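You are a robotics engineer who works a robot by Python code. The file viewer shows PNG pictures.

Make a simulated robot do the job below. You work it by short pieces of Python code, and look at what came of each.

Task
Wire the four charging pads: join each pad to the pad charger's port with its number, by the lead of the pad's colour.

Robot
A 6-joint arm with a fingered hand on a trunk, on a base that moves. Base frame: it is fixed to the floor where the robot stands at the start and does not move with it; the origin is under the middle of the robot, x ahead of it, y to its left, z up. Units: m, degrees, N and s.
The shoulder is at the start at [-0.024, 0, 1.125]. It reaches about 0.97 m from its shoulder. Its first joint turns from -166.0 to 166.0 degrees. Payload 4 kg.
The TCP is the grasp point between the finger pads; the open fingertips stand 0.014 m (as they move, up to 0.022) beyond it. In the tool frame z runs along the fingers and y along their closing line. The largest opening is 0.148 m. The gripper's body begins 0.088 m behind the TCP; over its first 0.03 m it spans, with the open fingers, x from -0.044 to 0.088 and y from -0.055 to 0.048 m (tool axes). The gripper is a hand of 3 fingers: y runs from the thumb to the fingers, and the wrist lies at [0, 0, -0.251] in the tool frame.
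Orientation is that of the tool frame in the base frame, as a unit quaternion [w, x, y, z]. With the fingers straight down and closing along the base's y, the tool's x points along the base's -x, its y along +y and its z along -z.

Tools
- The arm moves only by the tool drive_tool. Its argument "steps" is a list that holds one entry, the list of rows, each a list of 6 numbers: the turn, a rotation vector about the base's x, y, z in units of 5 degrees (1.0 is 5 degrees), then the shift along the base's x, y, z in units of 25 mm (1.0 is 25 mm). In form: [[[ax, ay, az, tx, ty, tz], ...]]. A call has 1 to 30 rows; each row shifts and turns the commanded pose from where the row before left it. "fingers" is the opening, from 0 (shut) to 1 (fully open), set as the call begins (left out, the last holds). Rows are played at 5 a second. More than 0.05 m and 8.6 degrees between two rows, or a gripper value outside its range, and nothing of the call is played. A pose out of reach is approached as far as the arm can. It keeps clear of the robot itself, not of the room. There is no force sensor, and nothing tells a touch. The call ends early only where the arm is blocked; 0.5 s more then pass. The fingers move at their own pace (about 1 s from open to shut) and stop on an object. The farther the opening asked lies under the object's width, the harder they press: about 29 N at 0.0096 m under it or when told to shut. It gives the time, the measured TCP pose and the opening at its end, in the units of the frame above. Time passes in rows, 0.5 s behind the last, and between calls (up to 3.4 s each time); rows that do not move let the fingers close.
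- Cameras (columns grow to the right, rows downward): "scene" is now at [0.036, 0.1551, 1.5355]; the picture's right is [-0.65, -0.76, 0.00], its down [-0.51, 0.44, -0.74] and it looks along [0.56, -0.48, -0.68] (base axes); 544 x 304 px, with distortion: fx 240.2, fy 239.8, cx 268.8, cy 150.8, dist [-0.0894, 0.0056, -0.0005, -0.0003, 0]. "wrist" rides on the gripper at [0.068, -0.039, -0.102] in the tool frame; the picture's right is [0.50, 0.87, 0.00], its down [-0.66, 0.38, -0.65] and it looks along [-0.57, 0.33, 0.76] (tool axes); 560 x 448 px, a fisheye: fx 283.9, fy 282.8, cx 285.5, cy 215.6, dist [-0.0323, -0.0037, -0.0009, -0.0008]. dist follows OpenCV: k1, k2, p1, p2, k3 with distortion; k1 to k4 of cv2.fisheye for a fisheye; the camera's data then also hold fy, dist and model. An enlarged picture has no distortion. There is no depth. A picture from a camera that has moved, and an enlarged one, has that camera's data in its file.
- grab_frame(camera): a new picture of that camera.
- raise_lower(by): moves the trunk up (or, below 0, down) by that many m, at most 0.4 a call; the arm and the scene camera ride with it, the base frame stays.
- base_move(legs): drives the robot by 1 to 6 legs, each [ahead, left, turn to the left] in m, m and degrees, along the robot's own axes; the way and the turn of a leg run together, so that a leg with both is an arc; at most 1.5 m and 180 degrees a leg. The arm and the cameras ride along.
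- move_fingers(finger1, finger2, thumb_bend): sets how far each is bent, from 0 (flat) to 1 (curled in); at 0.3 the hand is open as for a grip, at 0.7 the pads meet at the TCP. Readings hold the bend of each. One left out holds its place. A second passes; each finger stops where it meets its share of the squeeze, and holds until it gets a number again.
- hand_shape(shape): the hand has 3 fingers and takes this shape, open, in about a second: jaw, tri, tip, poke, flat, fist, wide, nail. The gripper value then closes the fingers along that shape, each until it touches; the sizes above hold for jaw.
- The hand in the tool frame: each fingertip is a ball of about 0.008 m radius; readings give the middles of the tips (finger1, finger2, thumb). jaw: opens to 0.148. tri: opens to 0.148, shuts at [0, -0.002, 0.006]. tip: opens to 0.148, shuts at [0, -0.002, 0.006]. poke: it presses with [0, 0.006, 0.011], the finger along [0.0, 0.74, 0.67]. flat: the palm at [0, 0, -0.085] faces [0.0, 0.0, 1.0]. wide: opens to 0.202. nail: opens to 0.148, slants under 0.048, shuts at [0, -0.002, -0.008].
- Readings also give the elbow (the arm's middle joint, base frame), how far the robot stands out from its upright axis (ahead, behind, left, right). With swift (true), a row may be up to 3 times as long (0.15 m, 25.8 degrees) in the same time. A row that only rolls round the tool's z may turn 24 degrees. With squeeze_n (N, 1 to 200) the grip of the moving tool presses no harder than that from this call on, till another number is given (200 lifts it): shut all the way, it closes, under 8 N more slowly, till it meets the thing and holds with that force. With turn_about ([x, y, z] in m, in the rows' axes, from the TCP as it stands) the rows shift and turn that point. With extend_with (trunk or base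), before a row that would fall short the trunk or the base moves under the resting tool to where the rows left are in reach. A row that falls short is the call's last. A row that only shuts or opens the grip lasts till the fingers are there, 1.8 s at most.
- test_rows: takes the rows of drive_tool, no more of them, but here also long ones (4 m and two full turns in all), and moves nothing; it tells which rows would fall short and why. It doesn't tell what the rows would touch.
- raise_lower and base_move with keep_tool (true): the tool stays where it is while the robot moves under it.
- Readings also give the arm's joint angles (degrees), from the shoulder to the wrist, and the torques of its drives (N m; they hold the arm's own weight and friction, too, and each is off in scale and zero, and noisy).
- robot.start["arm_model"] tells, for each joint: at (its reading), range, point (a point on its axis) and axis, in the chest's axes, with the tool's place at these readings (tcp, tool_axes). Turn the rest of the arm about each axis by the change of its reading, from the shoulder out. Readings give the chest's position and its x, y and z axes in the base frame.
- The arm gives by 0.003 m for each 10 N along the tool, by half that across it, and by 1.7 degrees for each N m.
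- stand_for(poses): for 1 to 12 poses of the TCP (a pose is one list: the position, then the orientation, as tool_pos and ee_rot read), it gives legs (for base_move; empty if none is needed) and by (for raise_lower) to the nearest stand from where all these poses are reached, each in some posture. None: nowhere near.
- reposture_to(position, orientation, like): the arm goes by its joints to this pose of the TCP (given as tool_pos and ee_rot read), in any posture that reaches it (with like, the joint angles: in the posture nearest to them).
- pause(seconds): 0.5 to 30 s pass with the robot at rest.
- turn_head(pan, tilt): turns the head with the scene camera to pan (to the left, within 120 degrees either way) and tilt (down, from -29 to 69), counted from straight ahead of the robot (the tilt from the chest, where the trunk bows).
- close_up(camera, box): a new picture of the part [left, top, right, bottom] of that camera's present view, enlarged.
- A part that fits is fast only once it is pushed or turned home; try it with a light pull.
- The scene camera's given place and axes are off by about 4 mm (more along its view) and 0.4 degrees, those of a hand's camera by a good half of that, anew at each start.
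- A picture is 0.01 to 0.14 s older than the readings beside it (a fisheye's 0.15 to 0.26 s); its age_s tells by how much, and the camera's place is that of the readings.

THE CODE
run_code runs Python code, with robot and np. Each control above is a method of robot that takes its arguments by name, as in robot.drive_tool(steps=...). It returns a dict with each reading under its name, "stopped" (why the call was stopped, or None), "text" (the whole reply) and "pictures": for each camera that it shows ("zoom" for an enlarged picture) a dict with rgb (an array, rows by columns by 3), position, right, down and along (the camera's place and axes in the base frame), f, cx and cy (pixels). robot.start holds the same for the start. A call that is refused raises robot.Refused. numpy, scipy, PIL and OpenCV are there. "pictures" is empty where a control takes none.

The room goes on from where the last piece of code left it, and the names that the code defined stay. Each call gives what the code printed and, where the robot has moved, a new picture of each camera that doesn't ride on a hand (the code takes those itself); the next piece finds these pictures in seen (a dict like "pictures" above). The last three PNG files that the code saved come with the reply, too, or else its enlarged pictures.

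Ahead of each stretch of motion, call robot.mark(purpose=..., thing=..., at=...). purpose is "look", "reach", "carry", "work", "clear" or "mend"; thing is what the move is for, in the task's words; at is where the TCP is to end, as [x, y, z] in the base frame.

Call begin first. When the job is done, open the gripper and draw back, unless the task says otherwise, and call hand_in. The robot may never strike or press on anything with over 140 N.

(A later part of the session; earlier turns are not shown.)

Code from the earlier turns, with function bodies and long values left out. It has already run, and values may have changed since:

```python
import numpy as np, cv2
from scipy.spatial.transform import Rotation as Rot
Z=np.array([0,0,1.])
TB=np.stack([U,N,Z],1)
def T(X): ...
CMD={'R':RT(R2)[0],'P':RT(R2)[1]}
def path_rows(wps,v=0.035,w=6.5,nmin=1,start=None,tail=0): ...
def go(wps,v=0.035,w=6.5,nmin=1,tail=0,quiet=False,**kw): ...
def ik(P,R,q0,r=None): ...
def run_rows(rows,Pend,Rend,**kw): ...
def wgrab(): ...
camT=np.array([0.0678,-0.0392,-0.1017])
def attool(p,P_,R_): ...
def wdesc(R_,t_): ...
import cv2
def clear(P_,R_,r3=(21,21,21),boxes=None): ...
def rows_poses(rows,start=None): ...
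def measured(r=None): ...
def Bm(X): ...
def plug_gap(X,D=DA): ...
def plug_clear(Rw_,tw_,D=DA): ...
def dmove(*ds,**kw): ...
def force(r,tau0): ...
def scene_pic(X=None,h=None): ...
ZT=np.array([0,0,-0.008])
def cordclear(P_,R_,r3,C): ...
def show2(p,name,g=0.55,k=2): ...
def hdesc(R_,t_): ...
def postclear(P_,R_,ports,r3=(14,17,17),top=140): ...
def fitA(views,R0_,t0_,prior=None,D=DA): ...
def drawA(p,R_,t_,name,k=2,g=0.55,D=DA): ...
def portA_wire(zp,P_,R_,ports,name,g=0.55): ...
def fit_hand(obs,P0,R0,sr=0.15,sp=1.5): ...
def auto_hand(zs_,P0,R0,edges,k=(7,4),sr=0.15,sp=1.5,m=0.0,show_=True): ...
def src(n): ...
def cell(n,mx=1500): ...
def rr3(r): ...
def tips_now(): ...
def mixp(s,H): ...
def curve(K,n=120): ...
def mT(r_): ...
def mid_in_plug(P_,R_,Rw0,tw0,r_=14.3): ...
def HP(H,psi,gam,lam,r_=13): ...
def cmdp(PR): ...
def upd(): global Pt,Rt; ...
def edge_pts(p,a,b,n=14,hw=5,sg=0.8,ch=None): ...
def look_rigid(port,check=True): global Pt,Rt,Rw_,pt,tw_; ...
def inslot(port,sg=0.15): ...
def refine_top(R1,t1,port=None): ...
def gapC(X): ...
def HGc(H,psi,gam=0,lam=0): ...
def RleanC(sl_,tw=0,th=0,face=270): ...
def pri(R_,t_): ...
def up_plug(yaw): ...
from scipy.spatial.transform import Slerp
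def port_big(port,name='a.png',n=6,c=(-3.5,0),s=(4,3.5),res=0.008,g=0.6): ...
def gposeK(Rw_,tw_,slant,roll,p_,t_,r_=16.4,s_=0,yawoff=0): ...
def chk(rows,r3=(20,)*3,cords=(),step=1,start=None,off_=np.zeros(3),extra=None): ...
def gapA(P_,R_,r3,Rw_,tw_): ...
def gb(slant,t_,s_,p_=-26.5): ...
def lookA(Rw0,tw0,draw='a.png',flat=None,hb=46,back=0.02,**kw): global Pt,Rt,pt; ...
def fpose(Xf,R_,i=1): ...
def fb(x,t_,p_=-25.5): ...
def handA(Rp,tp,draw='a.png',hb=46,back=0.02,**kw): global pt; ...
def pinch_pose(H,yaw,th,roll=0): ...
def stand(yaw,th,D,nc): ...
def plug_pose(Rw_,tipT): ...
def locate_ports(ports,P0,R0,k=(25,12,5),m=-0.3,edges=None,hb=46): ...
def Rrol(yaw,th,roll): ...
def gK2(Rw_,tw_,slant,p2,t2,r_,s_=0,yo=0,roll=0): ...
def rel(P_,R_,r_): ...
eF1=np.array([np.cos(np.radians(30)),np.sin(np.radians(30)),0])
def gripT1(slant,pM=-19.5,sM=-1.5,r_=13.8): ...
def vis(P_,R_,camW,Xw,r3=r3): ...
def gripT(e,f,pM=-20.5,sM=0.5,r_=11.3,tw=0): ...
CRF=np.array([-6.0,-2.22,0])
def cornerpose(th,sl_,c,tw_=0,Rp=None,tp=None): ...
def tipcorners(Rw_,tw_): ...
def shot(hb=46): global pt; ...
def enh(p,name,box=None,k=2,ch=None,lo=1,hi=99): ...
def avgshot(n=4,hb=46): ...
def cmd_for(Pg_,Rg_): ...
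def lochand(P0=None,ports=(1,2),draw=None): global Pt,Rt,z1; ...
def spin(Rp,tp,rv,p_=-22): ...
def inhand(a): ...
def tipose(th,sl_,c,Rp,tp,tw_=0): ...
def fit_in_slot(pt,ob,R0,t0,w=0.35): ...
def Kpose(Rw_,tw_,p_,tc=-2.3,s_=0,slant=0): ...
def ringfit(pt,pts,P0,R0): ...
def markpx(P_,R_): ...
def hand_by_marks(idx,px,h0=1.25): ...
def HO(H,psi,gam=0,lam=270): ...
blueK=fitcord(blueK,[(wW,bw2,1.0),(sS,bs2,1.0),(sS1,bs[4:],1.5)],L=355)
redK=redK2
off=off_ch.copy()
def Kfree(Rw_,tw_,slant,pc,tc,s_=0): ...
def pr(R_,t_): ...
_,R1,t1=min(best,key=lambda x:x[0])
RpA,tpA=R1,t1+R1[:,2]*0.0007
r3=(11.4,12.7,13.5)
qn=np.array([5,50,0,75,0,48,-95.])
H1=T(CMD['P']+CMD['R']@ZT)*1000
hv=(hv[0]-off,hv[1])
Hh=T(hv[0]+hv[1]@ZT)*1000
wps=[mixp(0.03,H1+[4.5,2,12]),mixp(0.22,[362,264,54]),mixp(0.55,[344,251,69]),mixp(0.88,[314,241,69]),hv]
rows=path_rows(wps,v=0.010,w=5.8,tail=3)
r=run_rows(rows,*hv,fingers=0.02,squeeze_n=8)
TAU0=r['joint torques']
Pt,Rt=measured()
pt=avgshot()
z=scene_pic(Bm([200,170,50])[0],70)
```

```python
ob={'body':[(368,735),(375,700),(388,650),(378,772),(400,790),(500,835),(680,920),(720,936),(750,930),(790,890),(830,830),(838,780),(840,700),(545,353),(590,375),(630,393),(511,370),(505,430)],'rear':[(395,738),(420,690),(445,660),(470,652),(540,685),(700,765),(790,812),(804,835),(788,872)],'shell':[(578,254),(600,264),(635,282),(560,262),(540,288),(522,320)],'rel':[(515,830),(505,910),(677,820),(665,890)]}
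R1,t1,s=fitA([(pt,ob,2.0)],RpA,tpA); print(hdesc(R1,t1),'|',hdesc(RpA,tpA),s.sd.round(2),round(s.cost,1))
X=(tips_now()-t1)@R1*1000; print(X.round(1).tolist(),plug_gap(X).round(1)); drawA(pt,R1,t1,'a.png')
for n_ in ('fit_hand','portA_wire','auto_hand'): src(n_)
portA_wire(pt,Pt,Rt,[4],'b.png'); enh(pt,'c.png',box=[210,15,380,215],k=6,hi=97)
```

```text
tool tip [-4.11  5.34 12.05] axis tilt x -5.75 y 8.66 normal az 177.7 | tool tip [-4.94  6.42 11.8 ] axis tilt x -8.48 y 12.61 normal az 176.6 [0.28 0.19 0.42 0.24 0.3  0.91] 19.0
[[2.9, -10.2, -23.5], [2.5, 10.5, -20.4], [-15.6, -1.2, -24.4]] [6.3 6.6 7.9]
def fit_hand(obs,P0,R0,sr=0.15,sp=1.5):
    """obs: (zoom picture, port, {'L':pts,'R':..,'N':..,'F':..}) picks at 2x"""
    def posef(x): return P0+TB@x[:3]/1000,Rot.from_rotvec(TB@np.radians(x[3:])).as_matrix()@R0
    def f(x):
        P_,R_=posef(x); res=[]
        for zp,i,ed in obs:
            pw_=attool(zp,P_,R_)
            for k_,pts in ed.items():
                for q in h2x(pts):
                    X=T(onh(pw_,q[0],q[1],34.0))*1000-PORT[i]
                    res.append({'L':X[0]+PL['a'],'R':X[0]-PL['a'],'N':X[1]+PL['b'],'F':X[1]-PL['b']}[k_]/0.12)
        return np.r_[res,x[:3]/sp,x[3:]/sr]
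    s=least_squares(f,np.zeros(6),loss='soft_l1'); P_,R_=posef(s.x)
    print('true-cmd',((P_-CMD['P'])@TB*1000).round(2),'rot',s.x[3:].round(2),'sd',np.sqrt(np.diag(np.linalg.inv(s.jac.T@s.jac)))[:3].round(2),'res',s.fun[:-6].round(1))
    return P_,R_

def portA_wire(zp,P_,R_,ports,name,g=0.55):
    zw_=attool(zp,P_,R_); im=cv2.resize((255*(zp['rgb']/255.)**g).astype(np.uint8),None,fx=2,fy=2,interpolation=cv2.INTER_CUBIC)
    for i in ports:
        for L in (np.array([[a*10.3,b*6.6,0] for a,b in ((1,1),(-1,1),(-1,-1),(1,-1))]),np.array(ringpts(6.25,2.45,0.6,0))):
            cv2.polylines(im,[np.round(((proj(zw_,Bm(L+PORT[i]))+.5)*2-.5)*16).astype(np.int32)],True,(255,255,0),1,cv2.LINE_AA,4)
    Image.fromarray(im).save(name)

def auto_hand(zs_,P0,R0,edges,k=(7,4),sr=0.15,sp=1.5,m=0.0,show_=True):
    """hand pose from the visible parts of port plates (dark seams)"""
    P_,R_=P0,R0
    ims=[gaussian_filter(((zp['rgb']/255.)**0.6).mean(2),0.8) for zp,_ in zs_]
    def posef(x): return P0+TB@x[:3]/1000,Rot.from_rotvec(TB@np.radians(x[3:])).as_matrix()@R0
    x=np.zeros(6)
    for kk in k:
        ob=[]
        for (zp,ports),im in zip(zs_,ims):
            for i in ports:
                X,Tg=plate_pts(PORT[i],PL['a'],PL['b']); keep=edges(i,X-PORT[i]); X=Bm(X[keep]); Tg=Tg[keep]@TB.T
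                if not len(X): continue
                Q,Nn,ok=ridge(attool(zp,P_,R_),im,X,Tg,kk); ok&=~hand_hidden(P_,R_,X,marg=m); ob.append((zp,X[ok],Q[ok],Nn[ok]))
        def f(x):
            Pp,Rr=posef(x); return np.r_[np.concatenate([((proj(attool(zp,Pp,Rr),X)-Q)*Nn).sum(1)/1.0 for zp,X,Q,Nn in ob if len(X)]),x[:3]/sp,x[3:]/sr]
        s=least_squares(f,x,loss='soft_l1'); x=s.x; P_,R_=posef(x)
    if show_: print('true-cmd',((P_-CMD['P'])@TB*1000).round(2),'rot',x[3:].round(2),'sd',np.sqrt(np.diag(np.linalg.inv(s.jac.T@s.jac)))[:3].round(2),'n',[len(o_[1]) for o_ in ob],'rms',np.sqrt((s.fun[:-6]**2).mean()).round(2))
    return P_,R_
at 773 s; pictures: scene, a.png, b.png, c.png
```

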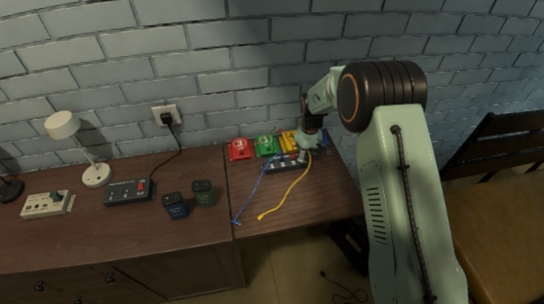

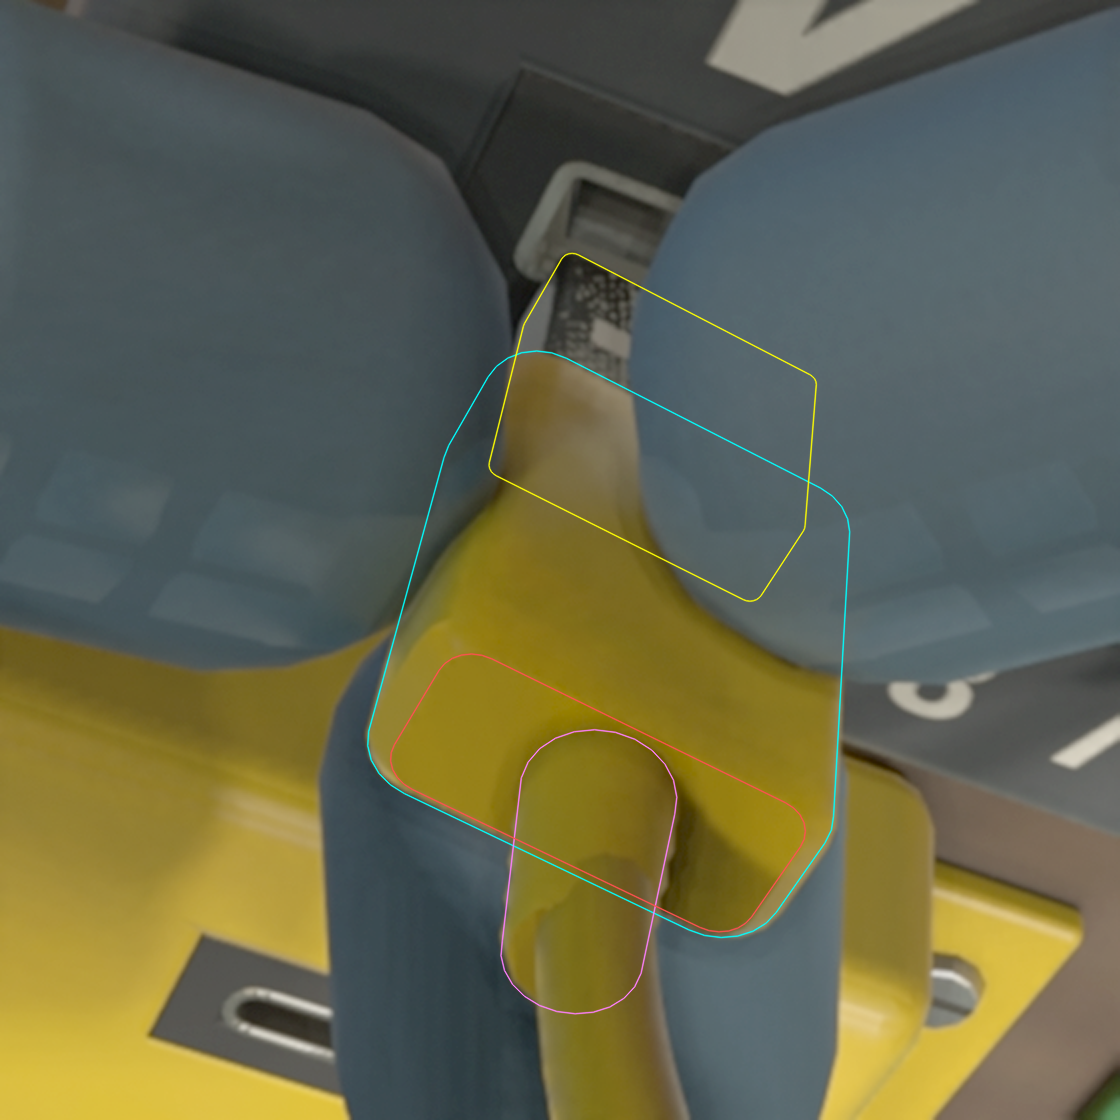

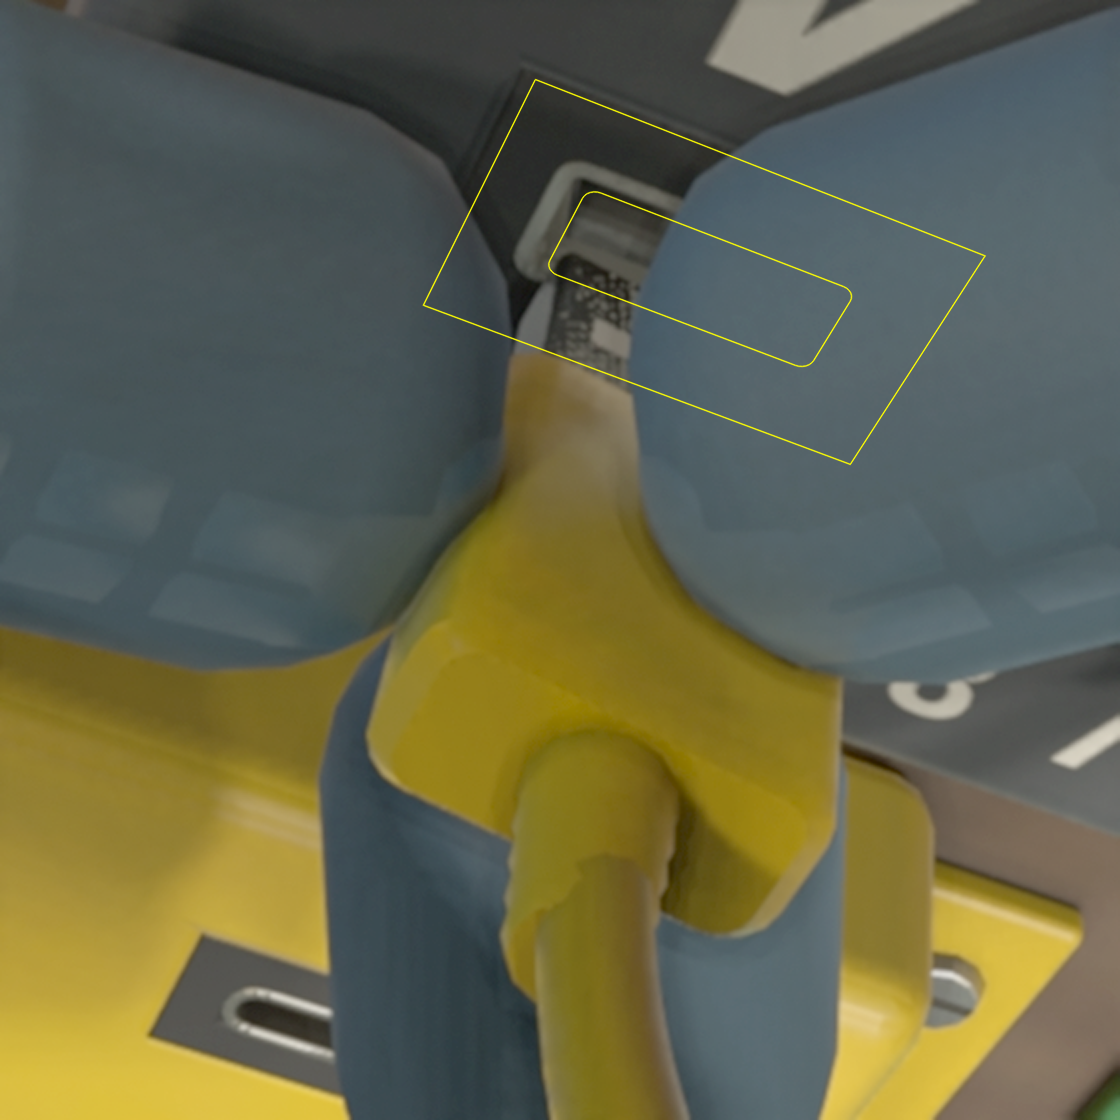

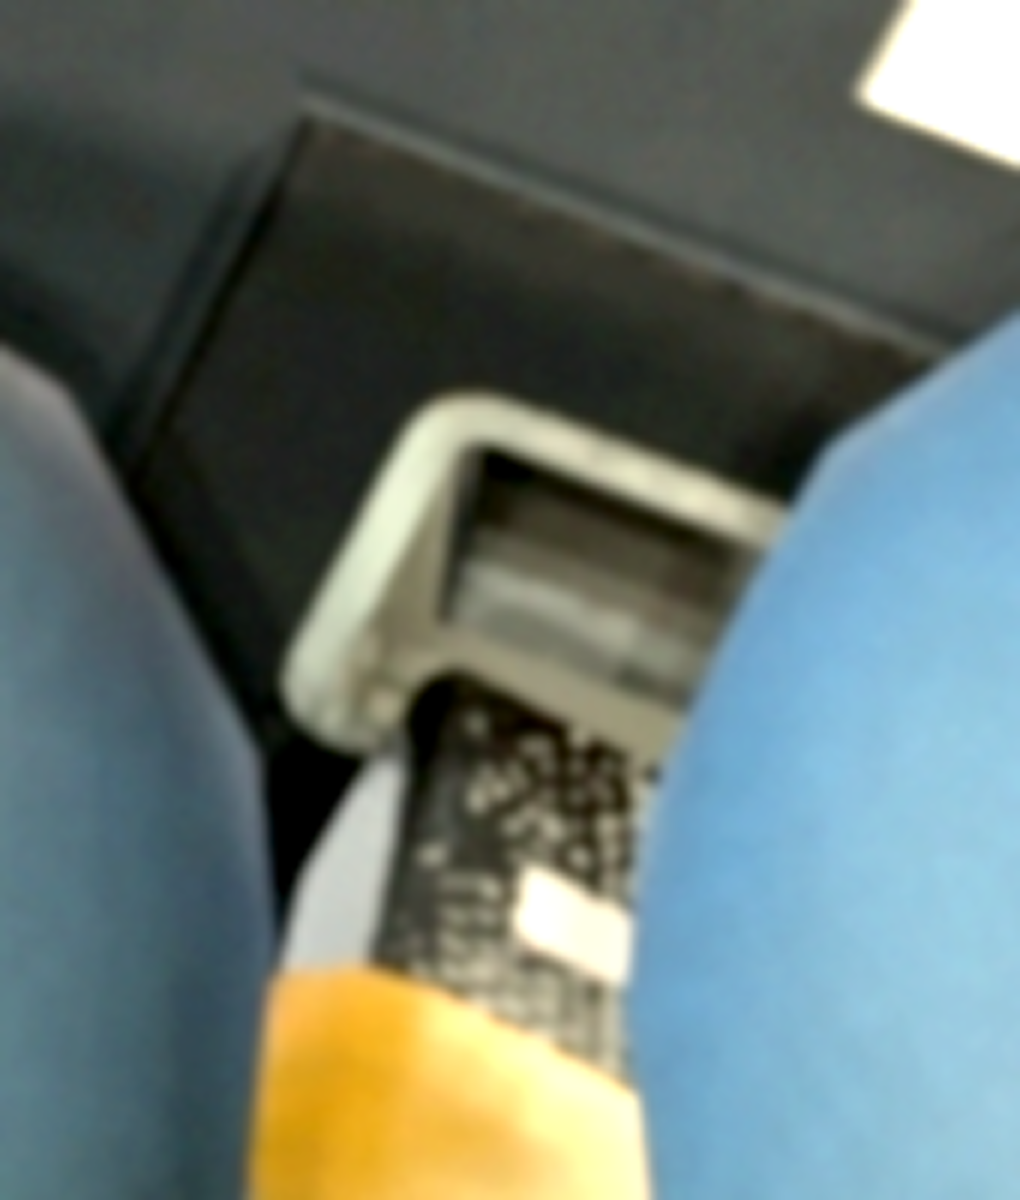

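```python
ob['body']=ob['body'][:-2]
R1,t1,s=fitA([(pt,ob,2.0)],R1,t1); print(hdesc(R1,t1),s.sd.round(2),round(s.cost,1)); RpA,tpA=R1,t1
P0,R0=measured(); P0=P0+Z*0.0004
Pt,Rt=fit_hand([(pt,4,{'N':[(524,68),(620,105),(733,148)],'R':[(524,68),(496.7,121.7),(466.7,185)]})],P0,R0,sp=0.9)
print(tipcorners(Rt@RpA,Pt+Rt@tpA),wdesc(Rt@RpA,Pt+Rt@tpA),((Pt-measured()[0])@TB*1000).round(2))
portA_wire(pt,Pt,Rt,[4],'b.png')
g=cmd_for(*cornerpose(15,-10,[5.0,-1.2,1.6])); print((g[0]-CMD['P'])@TB*1000,np.degrees(Rot.from_matrix(g[1]@CMD['R'].T).as_rotvec())@TB)
P_,R_=cornerpose(15,-10,[5.0,-1.2,1.6]); print(clear(P_,R_,r3),cordclear(P_,R_,r3,curve(redK)),(-R_[:,2]@TB).round(2))
```

```text
tool tip [-4.    5.21 11.91] axis tilt x -5.80 y 8.55 normal az 177.7 [0.28 0.18 0.42 0.22 0.29 0.91] 6.9
true-cmd [0.12 0.26 0.15] rot [-0.    0.01 -0.01] sd [0.15 0.52 0.74] res [ 0.3  0.1 -0.4 -0.1  0.2 -0.1]
[[6.3, -2.32, 4.76], [-5.61, -1.66, 6.1], [6.64, 2.01, 5.65], [-5.27, 2.67, 6.98]] tip [300.01 246.48  39.87] axis [-0.098  0.206 -0.974] (yaw 115.4) top [0.076 0.977 0.199] [-0.52  0.01  0.49]
[-0.3536  0.3011 -3.311 ] [3.4886 3.515  2.6743]
{'charger': (12.3, 0), 'table': 46.3} (17.8, 31) [ 0.03 -0.15  0.99]
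at 773 s; pictures: b.png
```

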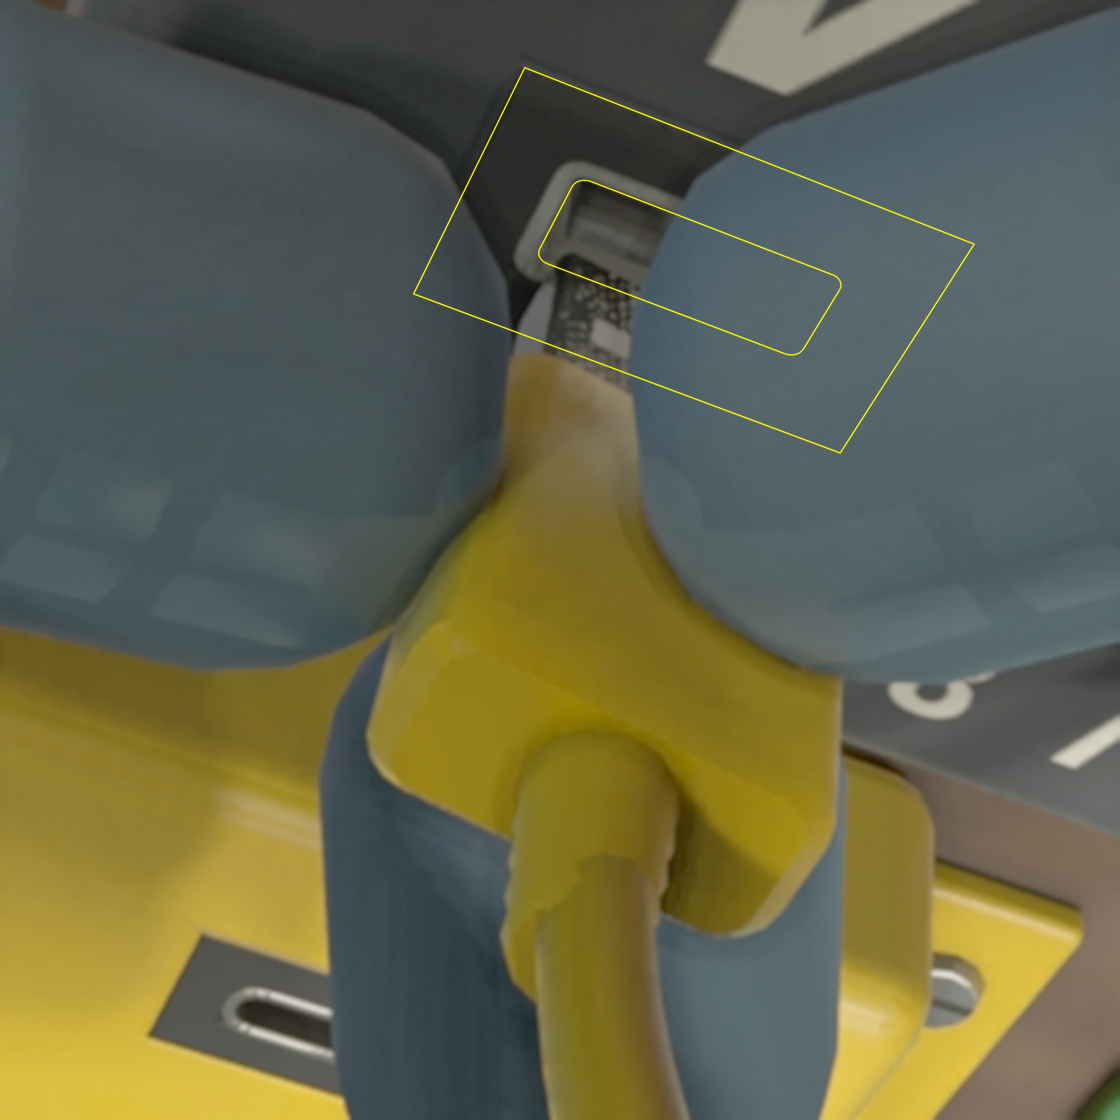

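```python
g=cmd_for(*cornerpose(14,-9,[5.0,-1.2,1.5]))
robot.mark(purpose='work',thing="yellow lead's wide plug into port 4",at=[float(x) for x in Bm([299.5,246.3,42])[0]])
r=go([g],v=0.003,w=2,tail=3); print(rr3(r),(force(r,TAU0)@TB).round(1)); TAU0=r['joint torques']
def loc4(P0=None,sp=0.8,draw='b.png'):
    global Pt,Rt,pt
    pt=avgshot(); R0=measured()[1]; P0=measured()[0]+TB@np.array([-0.3,0,0.45])/1000 if P0 is None else P0
    Pt,Rt=auto_hand([(pt,[4])],P0,R0,lambda i,X:(X[:,1]<0)&(X[:,0]>0),k=(14,8,4),m=-0.3,sp=sp)
    zw_=attool(pt,Pt,Rt); im=cv2.resize((255*(pt['rgb']/255.)**0.5).astype(np.uint8),None,fx=2,fy=2,interpolation=cv2.INTER_CUBIC)
    drawA(pt,RpA,tpA,'a.png'); portA_wire(pt,Pt,Rt,[4],draw); enh(pt,'c.png',box=[210,45,380,225],k=6,hi=97)
    print(tipcorners(Rt@RpA,Pt+Rt@tpA),((Pt-measured()[0])@TB*1000).round(2))
loc4()
```

```text
t 774.4 tcp(T) [306.5783 241.3523  48.5   ] err mm(T) [3.0224 0.2843 0.5237] rot err [ 0.1596 -0.4102 -0.5132] stopped None
 bend [0.74, 0.73, 0.6] tips [[0.0102, 0.0052, -0.0103], [-0.0109, 0.0066, -0.0088], [0.0003, -0.0119, -0.0086]] 
 q [7.1, 44.6, 0.0, 85.4, 4.3, 34.8, -96.3] tau [1.34, -22.63, -0.05, -6.0, -0.05, -0.38, -0.11]
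[11.4 12.7 11.9] [ 0.1  0.4 -0. ]
true-cmd [1.54 0.17 1.07] rot [-0.    0.01 -0.  ] sd [0.18 0.49 0.64] n [13] rms 0.09
[[6.47, -1.23, 2.44], [-5.39, -1.26, 4.26], [6.62, 3.08, 3.52], [-5.24, 3.05, 5.34]] [-1.48 -0.11  0.54]
at 775 s; pictures: scene, a.png, b.png, c.png
```

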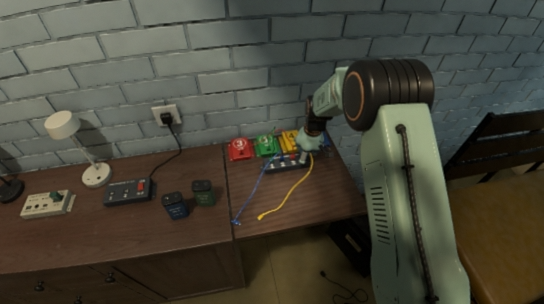

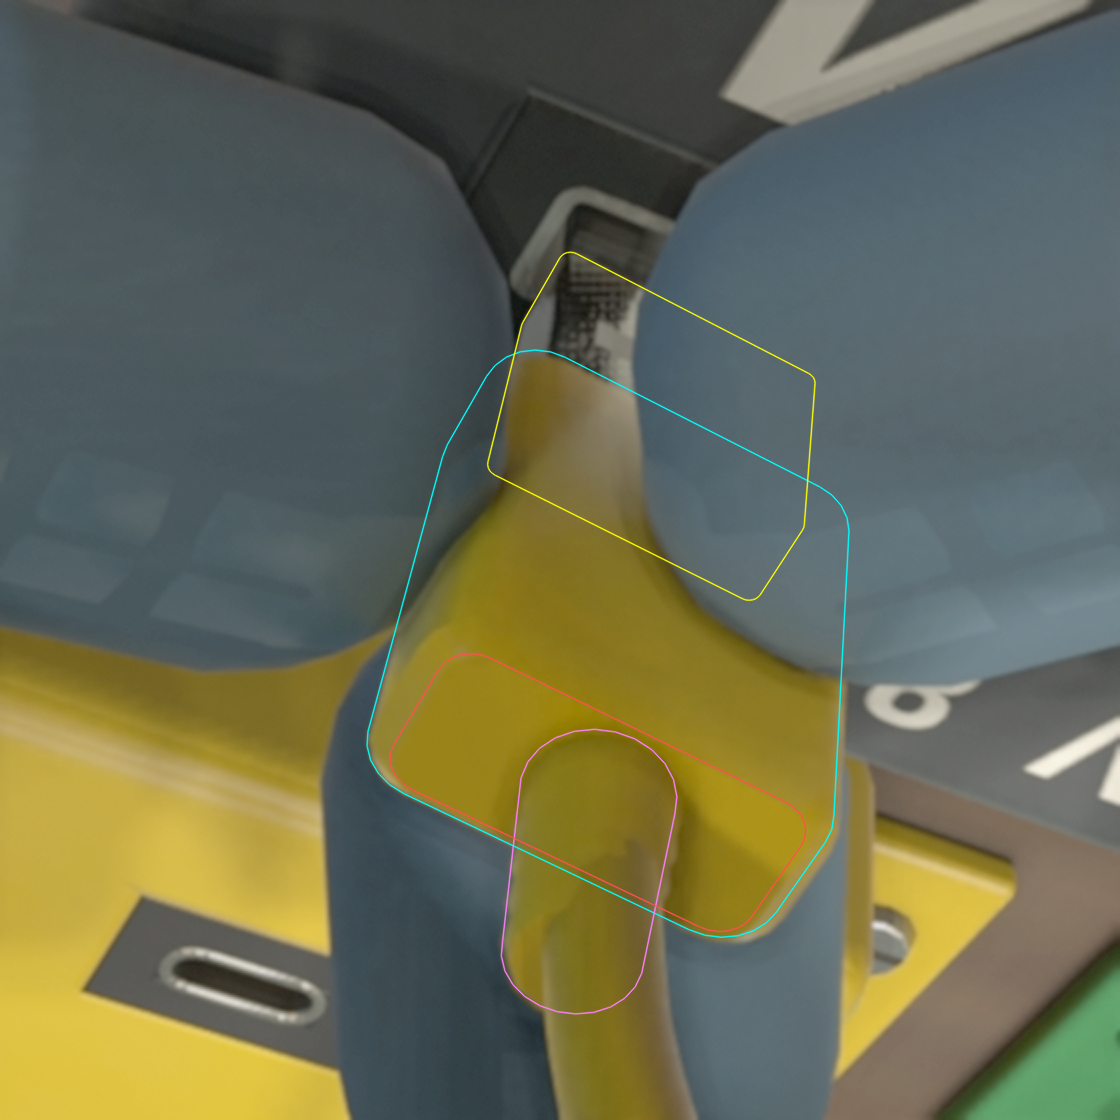

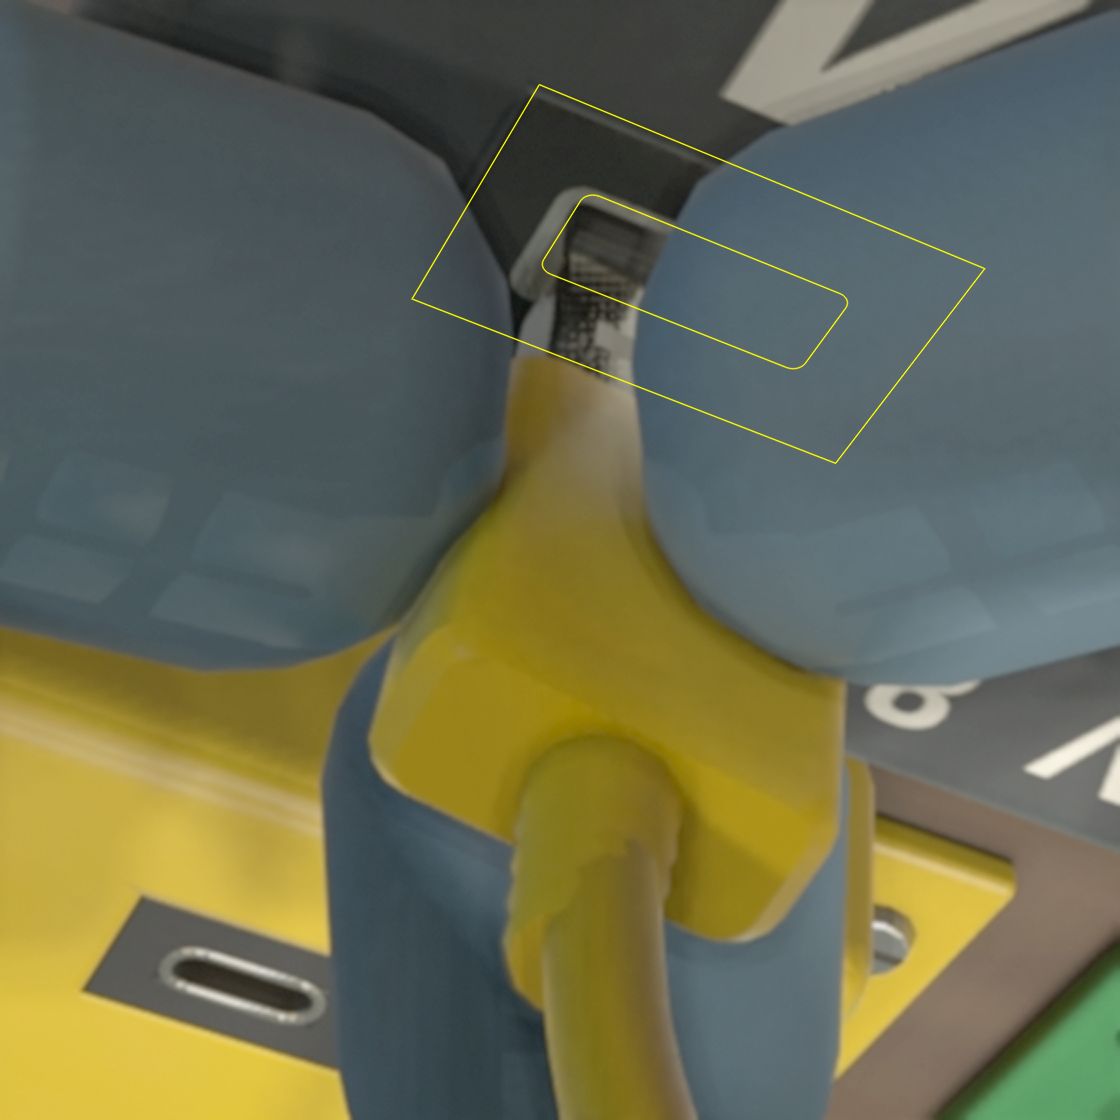

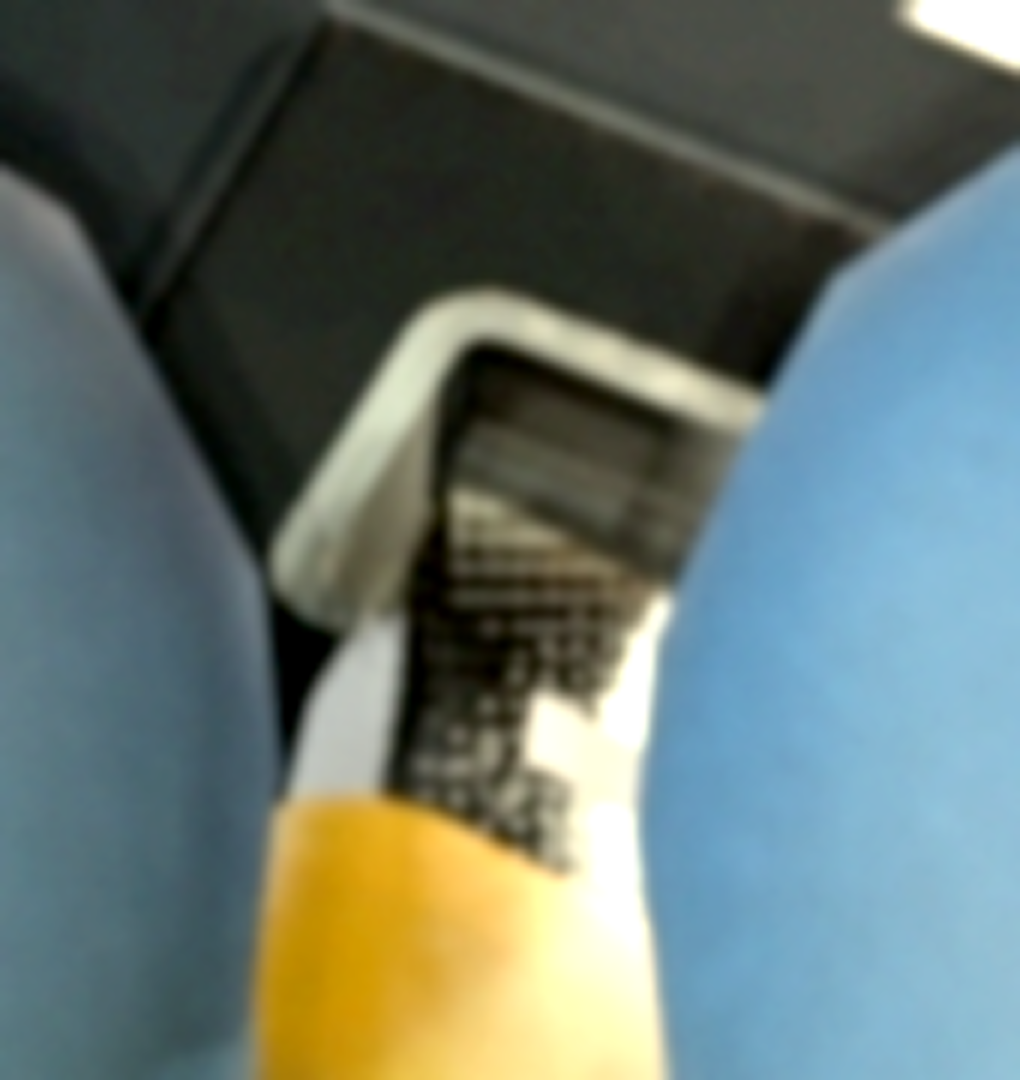

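```python
tpA=tpA+np.array([-0.00003,0.00015,-0.00003])
P0=CMD['P']+TB@np.array([0.6,0.3,0.7])/1000; R0=measured()[1]
Pt,Rt=fit_hand([(pt,4,{'N':[(533,94),(620,129),(713,166)],'R':[(530,97),(500,143),(470,198)]})],P0,R0,sp=0.7)
print(tipcorners(Rt@RpA,Pt+Rt@tpA),wdesc(Rt@RpA,Pt+Rt@tpA))
portA_wire(pt,Pt,Rt,[4],'b.png')
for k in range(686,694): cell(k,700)
```

```text
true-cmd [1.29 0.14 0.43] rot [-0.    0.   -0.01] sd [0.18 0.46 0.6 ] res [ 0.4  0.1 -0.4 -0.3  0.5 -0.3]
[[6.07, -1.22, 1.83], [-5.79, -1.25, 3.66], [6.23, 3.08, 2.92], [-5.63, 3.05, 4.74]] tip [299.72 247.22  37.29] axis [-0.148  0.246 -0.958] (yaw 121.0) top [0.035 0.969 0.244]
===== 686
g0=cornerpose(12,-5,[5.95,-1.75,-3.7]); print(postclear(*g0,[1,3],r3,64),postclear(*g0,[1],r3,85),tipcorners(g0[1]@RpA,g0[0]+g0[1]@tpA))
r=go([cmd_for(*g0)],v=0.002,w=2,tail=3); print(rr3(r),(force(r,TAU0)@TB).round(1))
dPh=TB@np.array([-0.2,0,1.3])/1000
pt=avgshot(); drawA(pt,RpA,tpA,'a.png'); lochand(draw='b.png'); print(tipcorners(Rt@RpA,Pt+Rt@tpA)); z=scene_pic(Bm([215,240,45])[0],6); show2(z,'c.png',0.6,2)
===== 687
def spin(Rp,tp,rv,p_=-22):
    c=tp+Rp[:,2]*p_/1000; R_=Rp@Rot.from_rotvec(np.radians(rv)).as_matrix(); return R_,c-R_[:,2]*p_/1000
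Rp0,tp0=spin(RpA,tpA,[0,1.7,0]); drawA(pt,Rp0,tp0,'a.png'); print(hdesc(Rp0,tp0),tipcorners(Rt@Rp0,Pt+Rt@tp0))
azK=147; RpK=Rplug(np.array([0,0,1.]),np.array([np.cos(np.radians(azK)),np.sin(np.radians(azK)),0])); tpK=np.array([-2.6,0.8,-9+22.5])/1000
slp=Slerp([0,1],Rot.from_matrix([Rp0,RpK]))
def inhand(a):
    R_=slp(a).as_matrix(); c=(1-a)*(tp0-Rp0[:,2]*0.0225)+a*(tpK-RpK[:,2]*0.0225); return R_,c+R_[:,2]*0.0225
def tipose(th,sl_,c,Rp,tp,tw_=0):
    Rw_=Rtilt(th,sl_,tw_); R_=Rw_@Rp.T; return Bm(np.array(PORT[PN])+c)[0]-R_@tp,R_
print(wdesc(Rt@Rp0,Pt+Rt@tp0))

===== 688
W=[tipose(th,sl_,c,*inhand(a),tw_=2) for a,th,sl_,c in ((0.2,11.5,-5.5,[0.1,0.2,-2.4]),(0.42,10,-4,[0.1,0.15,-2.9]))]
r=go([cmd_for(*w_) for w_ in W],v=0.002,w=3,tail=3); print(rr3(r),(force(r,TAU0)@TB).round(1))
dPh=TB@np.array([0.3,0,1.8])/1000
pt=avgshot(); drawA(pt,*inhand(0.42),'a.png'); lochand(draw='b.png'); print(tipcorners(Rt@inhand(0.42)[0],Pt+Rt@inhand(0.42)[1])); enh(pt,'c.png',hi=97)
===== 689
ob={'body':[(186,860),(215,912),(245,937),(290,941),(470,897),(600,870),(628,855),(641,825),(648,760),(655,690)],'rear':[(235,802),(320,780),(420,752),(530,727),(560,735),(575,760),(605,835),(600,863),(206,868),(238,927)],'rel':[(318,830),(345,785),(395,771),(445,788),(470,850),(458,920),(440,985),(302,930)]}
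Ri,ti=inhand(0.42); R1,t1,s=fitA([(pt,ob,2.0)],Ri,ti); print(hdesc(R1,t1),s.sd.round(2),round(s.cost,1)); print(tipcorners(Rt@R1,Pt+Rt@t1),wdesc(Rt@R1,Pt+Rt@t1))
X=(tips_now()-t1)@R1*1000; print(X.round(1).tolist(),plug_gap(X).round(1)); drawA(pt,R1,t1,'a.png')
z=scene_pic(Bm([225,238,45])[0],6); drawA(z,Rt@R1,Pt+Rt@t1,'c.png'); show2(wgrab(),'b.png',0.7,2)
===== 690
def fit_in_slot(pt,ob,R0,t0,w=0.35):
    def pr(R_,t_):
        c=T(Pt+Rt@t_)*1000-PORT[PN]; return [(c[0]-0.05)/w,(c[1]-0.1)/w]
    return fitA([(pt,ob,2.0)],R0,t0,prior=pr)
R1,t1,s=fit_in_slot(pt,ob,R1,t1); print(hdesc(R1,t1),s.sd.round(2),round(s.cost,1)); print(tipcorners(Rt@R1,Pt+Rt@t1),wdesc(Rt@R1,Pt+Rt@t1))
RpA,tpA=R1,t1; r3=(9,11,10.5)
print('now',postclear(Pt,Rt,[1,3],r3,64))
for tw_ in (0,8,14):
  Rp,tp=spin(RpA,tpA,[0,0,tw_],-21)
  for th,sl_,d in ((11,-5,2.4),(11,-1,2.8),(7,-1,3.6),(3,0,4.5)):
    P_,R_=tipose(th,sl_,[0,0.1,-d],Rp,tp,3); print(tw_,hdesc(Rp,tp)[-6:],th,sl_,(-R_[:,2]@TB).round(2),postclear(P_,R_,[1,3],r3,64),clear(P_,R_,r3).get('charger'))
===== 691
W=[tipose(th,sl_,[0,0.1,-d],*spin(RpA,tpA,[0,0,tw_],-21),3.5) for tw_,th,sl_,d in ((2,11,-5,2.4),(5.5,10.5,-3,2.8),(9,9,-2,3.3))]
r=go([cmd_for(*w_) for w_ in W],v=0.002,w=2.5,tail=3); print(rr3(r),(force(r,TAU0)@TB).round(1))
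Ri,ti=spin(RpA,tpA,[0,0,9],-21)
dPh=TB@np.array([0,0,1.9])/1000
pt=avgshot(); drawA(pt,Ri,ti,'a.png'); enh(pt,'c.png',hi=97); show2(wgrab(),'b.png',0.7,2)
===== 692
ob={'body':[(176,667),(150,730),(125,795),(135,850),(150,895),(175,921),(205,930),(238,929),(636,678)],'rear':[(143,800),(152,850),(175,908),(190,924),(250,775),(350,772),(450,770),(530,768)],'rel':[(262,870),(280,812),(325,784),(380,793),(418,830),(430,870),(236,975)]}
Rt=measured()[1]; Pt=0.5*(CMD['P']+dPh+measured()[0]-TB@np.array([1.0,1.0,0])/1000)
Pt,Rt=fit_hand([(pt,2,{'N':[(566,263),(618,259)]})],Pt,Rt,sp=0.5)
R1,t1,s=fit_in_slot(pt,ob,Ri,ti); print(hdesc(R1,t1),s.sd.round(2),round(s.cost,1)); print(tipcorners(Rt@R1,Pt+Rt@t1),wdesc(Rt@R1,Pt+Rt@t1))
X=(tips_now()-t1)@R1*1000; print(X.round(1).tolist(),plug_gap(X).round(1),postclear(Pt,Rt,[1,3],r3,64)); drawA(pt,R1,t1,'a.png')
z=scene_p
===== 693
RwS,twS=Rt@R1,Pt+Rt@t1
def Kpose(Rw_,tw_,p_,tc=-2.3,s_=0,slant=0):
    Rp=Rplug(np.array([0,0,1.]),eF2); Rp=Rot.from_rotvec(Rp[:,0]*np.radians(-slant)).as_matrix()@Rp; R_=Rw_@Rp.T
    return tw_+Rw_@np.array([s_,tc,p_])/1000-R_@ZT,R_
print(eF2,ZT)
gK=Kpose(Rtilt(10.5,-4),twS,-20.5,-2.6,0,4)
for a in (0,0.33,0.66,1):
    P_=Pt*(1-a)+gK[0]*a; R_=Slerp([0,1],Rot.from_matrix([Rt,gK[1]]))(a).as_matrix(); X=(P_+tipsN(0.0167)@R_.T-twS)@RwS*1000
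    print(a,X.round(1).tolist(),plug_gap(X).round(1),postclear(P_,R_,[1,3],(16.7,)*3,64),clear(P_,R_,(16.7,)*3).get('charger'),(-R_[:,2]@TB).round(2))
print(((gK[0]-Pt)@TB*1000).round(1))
at 775 s; pictures: b.png
```

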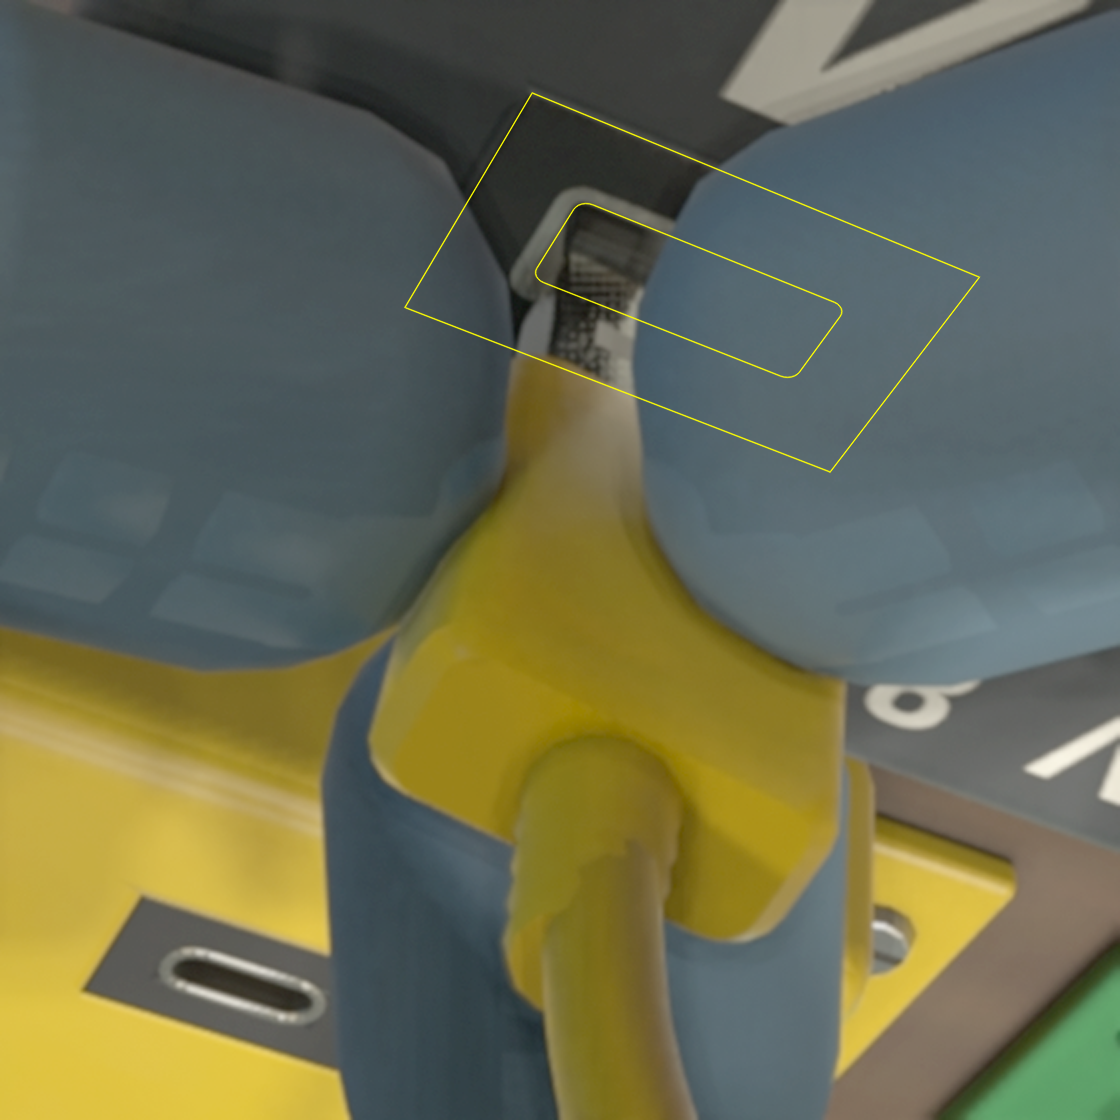

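```python
r=dmove([-1.1,0,-0.9],[-0.4,-0.1,-1.3],[0.7,-0.5,-1.0],[0.8,-0.5,-1.0],tail=3); print(rr3(r),(force(r,TAU0)@TB).round(1))
pt=avgshot(); drawA(pt,RpA,tpA,'a.png'); enh(pt,'c.png',box=[210,45,380,225],k=6,hi=97)
```

```text
t 776.2 tcp(T) [303.3932 240.4831  43.8   ] err mm(T) [-0.1627  0.5151  0.0237] rot err [ 0.1596 -0.4102 -0.5132] stopped None
 bend [0.74, 0.73, 0.61] tips [[0.0104, 0.006, -0.01], [-0.0109, 0.0066, -0.0088], [0.0005, -0.0126, -0.0094]] 
 q [6.9, 44.8, 0.0, 85.6, 4.3, 34.4, -96.2] tau [1.82, -22.61, 0.16, -5.22, -0.07, -0.36, -0.09]
[12.  12.7 12.6] [-0.1 -0.6  1.3]
at 776 s; pictures: scene, a.png, c.png
```

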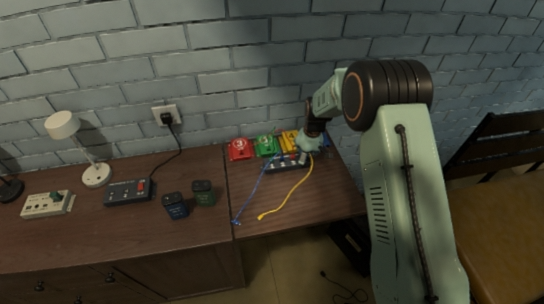

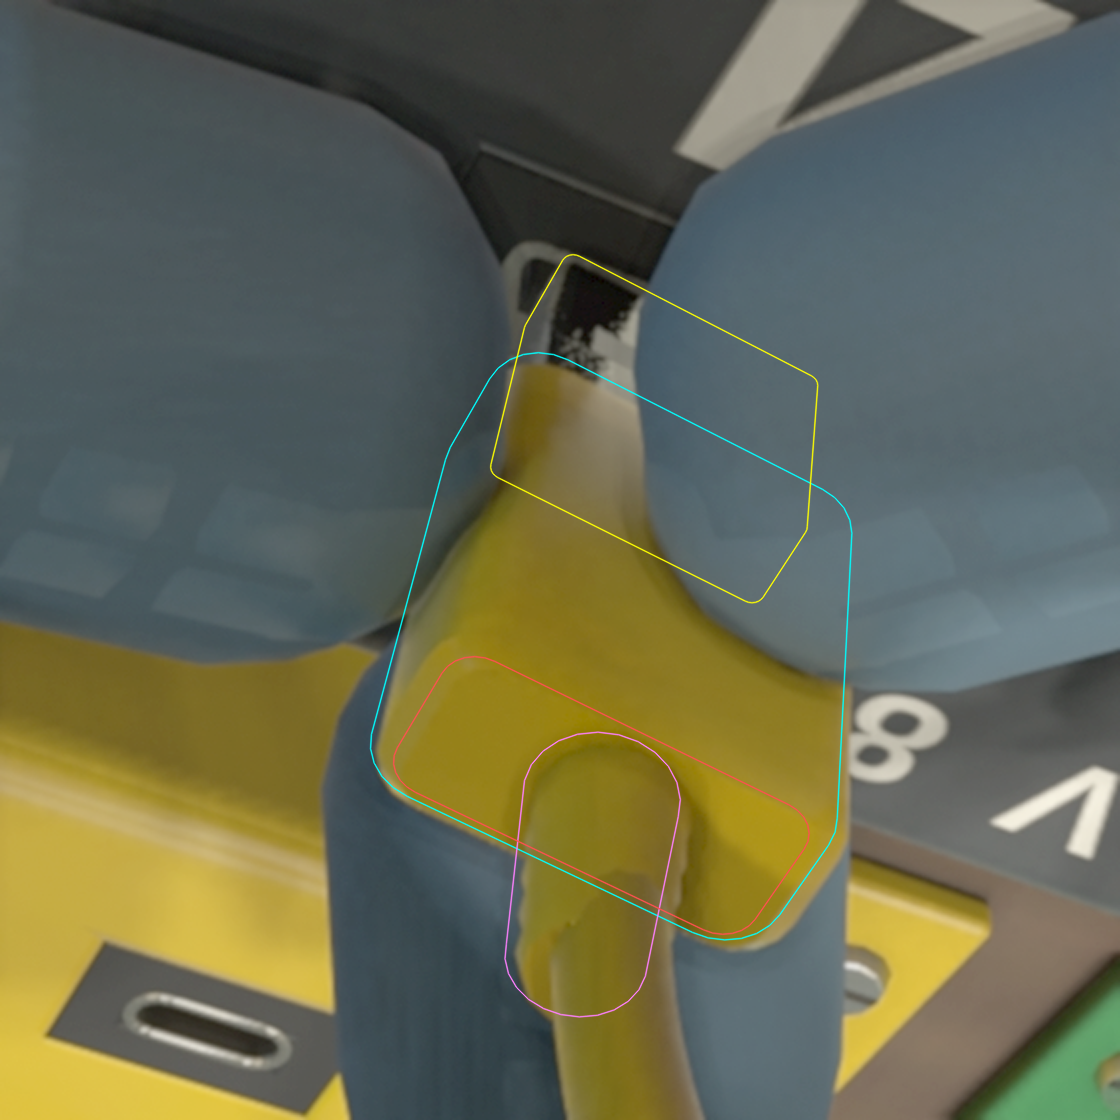

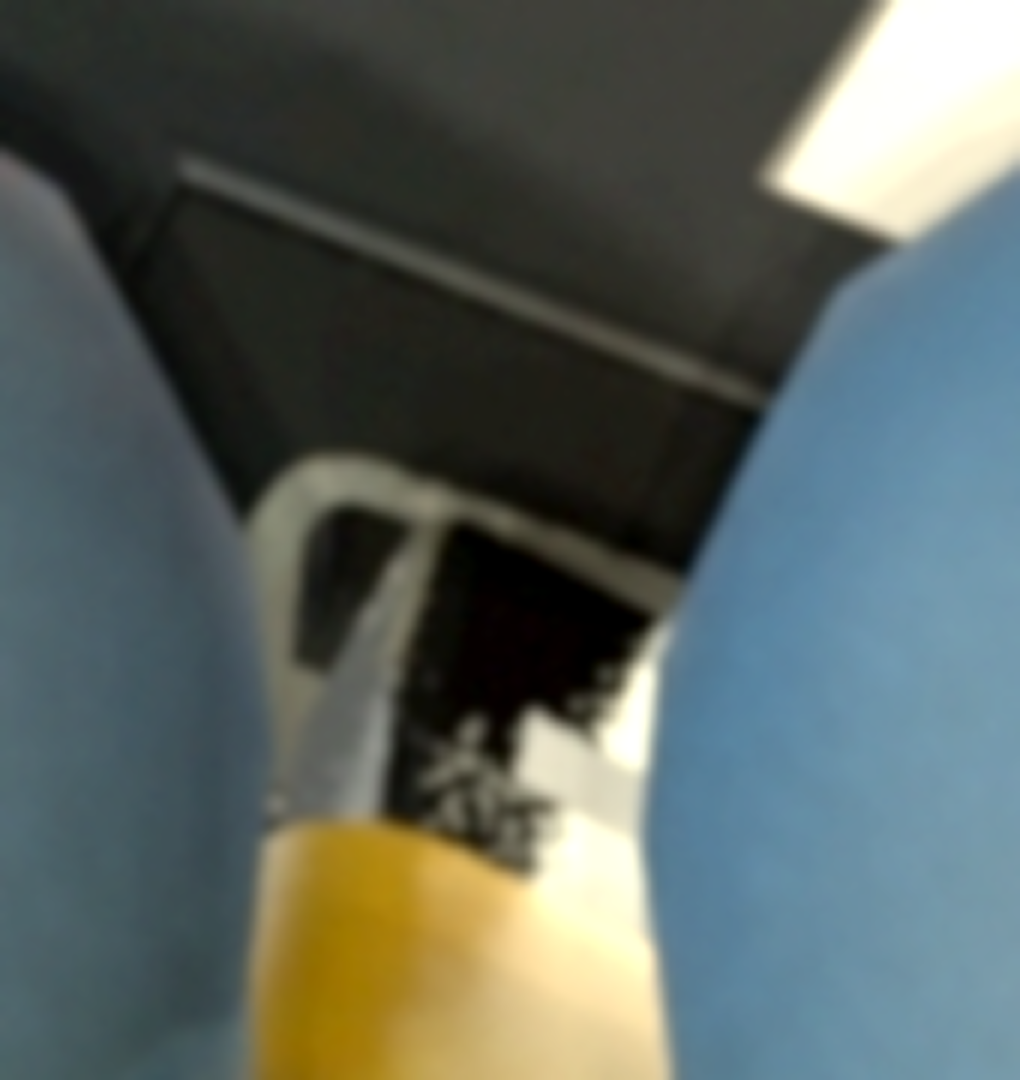

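```python
ob={'body':[(378,742),(385,705),(398,655),(388,778),(410,797),(500,840),(690,927),(730,946),(762,941),(800,900),(840,840),(848,790),(850,710),(545,364),(575,371),(598,381)],'rear':[(405,742),(430,695),(455,667),(480,660),(800,820),(814,843),(798,880)],'shell':[(556,266),(536,301),(520,330)],'rel':[(525,840),(516,920),(687,830),(677,900)]}
R1,t1,s=fitA([(pt,ob,2.0)],RpA,tpA,prior=lambda R_,t_:list((t_-tpA)*1000/0.5)); print(hdesc(R1,t1),s.sd.round(2),round(s.cost,1)); drawA(pt,R1,t1,'a.png')
P0=CMD['P']+TB@np.array([0.0,0.3,0.9])/1000; R0=measured()[1]
Pt,Rt=fit_hand([(pt,4,{'N':[(483,146),(580,184),(673,223)],'R':[(481.7,150),(465,178)]})],P0,R0,sp=0.7)
print(tipcorners(Rt@R1,Pt+Rt@t1),wdesc(Rt@R1,Pt+Rt@t1)); portA_wire(pt,Pt,Rt,[4],'b.png')
```

```text
tool tip [-4.25  5.18 11.36] axis tilt x -6.86 y 8.08 normal az 178.4 [0.28 0.15 0.37 0.23 0.49 0.97] 7.9
true-cmd [-0.18  0.57  1.17] rot [0. 0. 0.] sd [0.18 0.48 0.59] res [ 0.1 -0.4  0.1 -0.   0.1]
[[4.76, -1.82, -1.09], [-7.11, -1.7, 0.67], [4.98, 2.47, 0.06], [-6.89, 2.58, 1.82]] tip [298.44 246.68  34.36] axis [-0.139  0.264 -0.955] (yaw 117.7) top [0.048 0.965 0.259]
at 776 s; pictures: a.png, b.png
```

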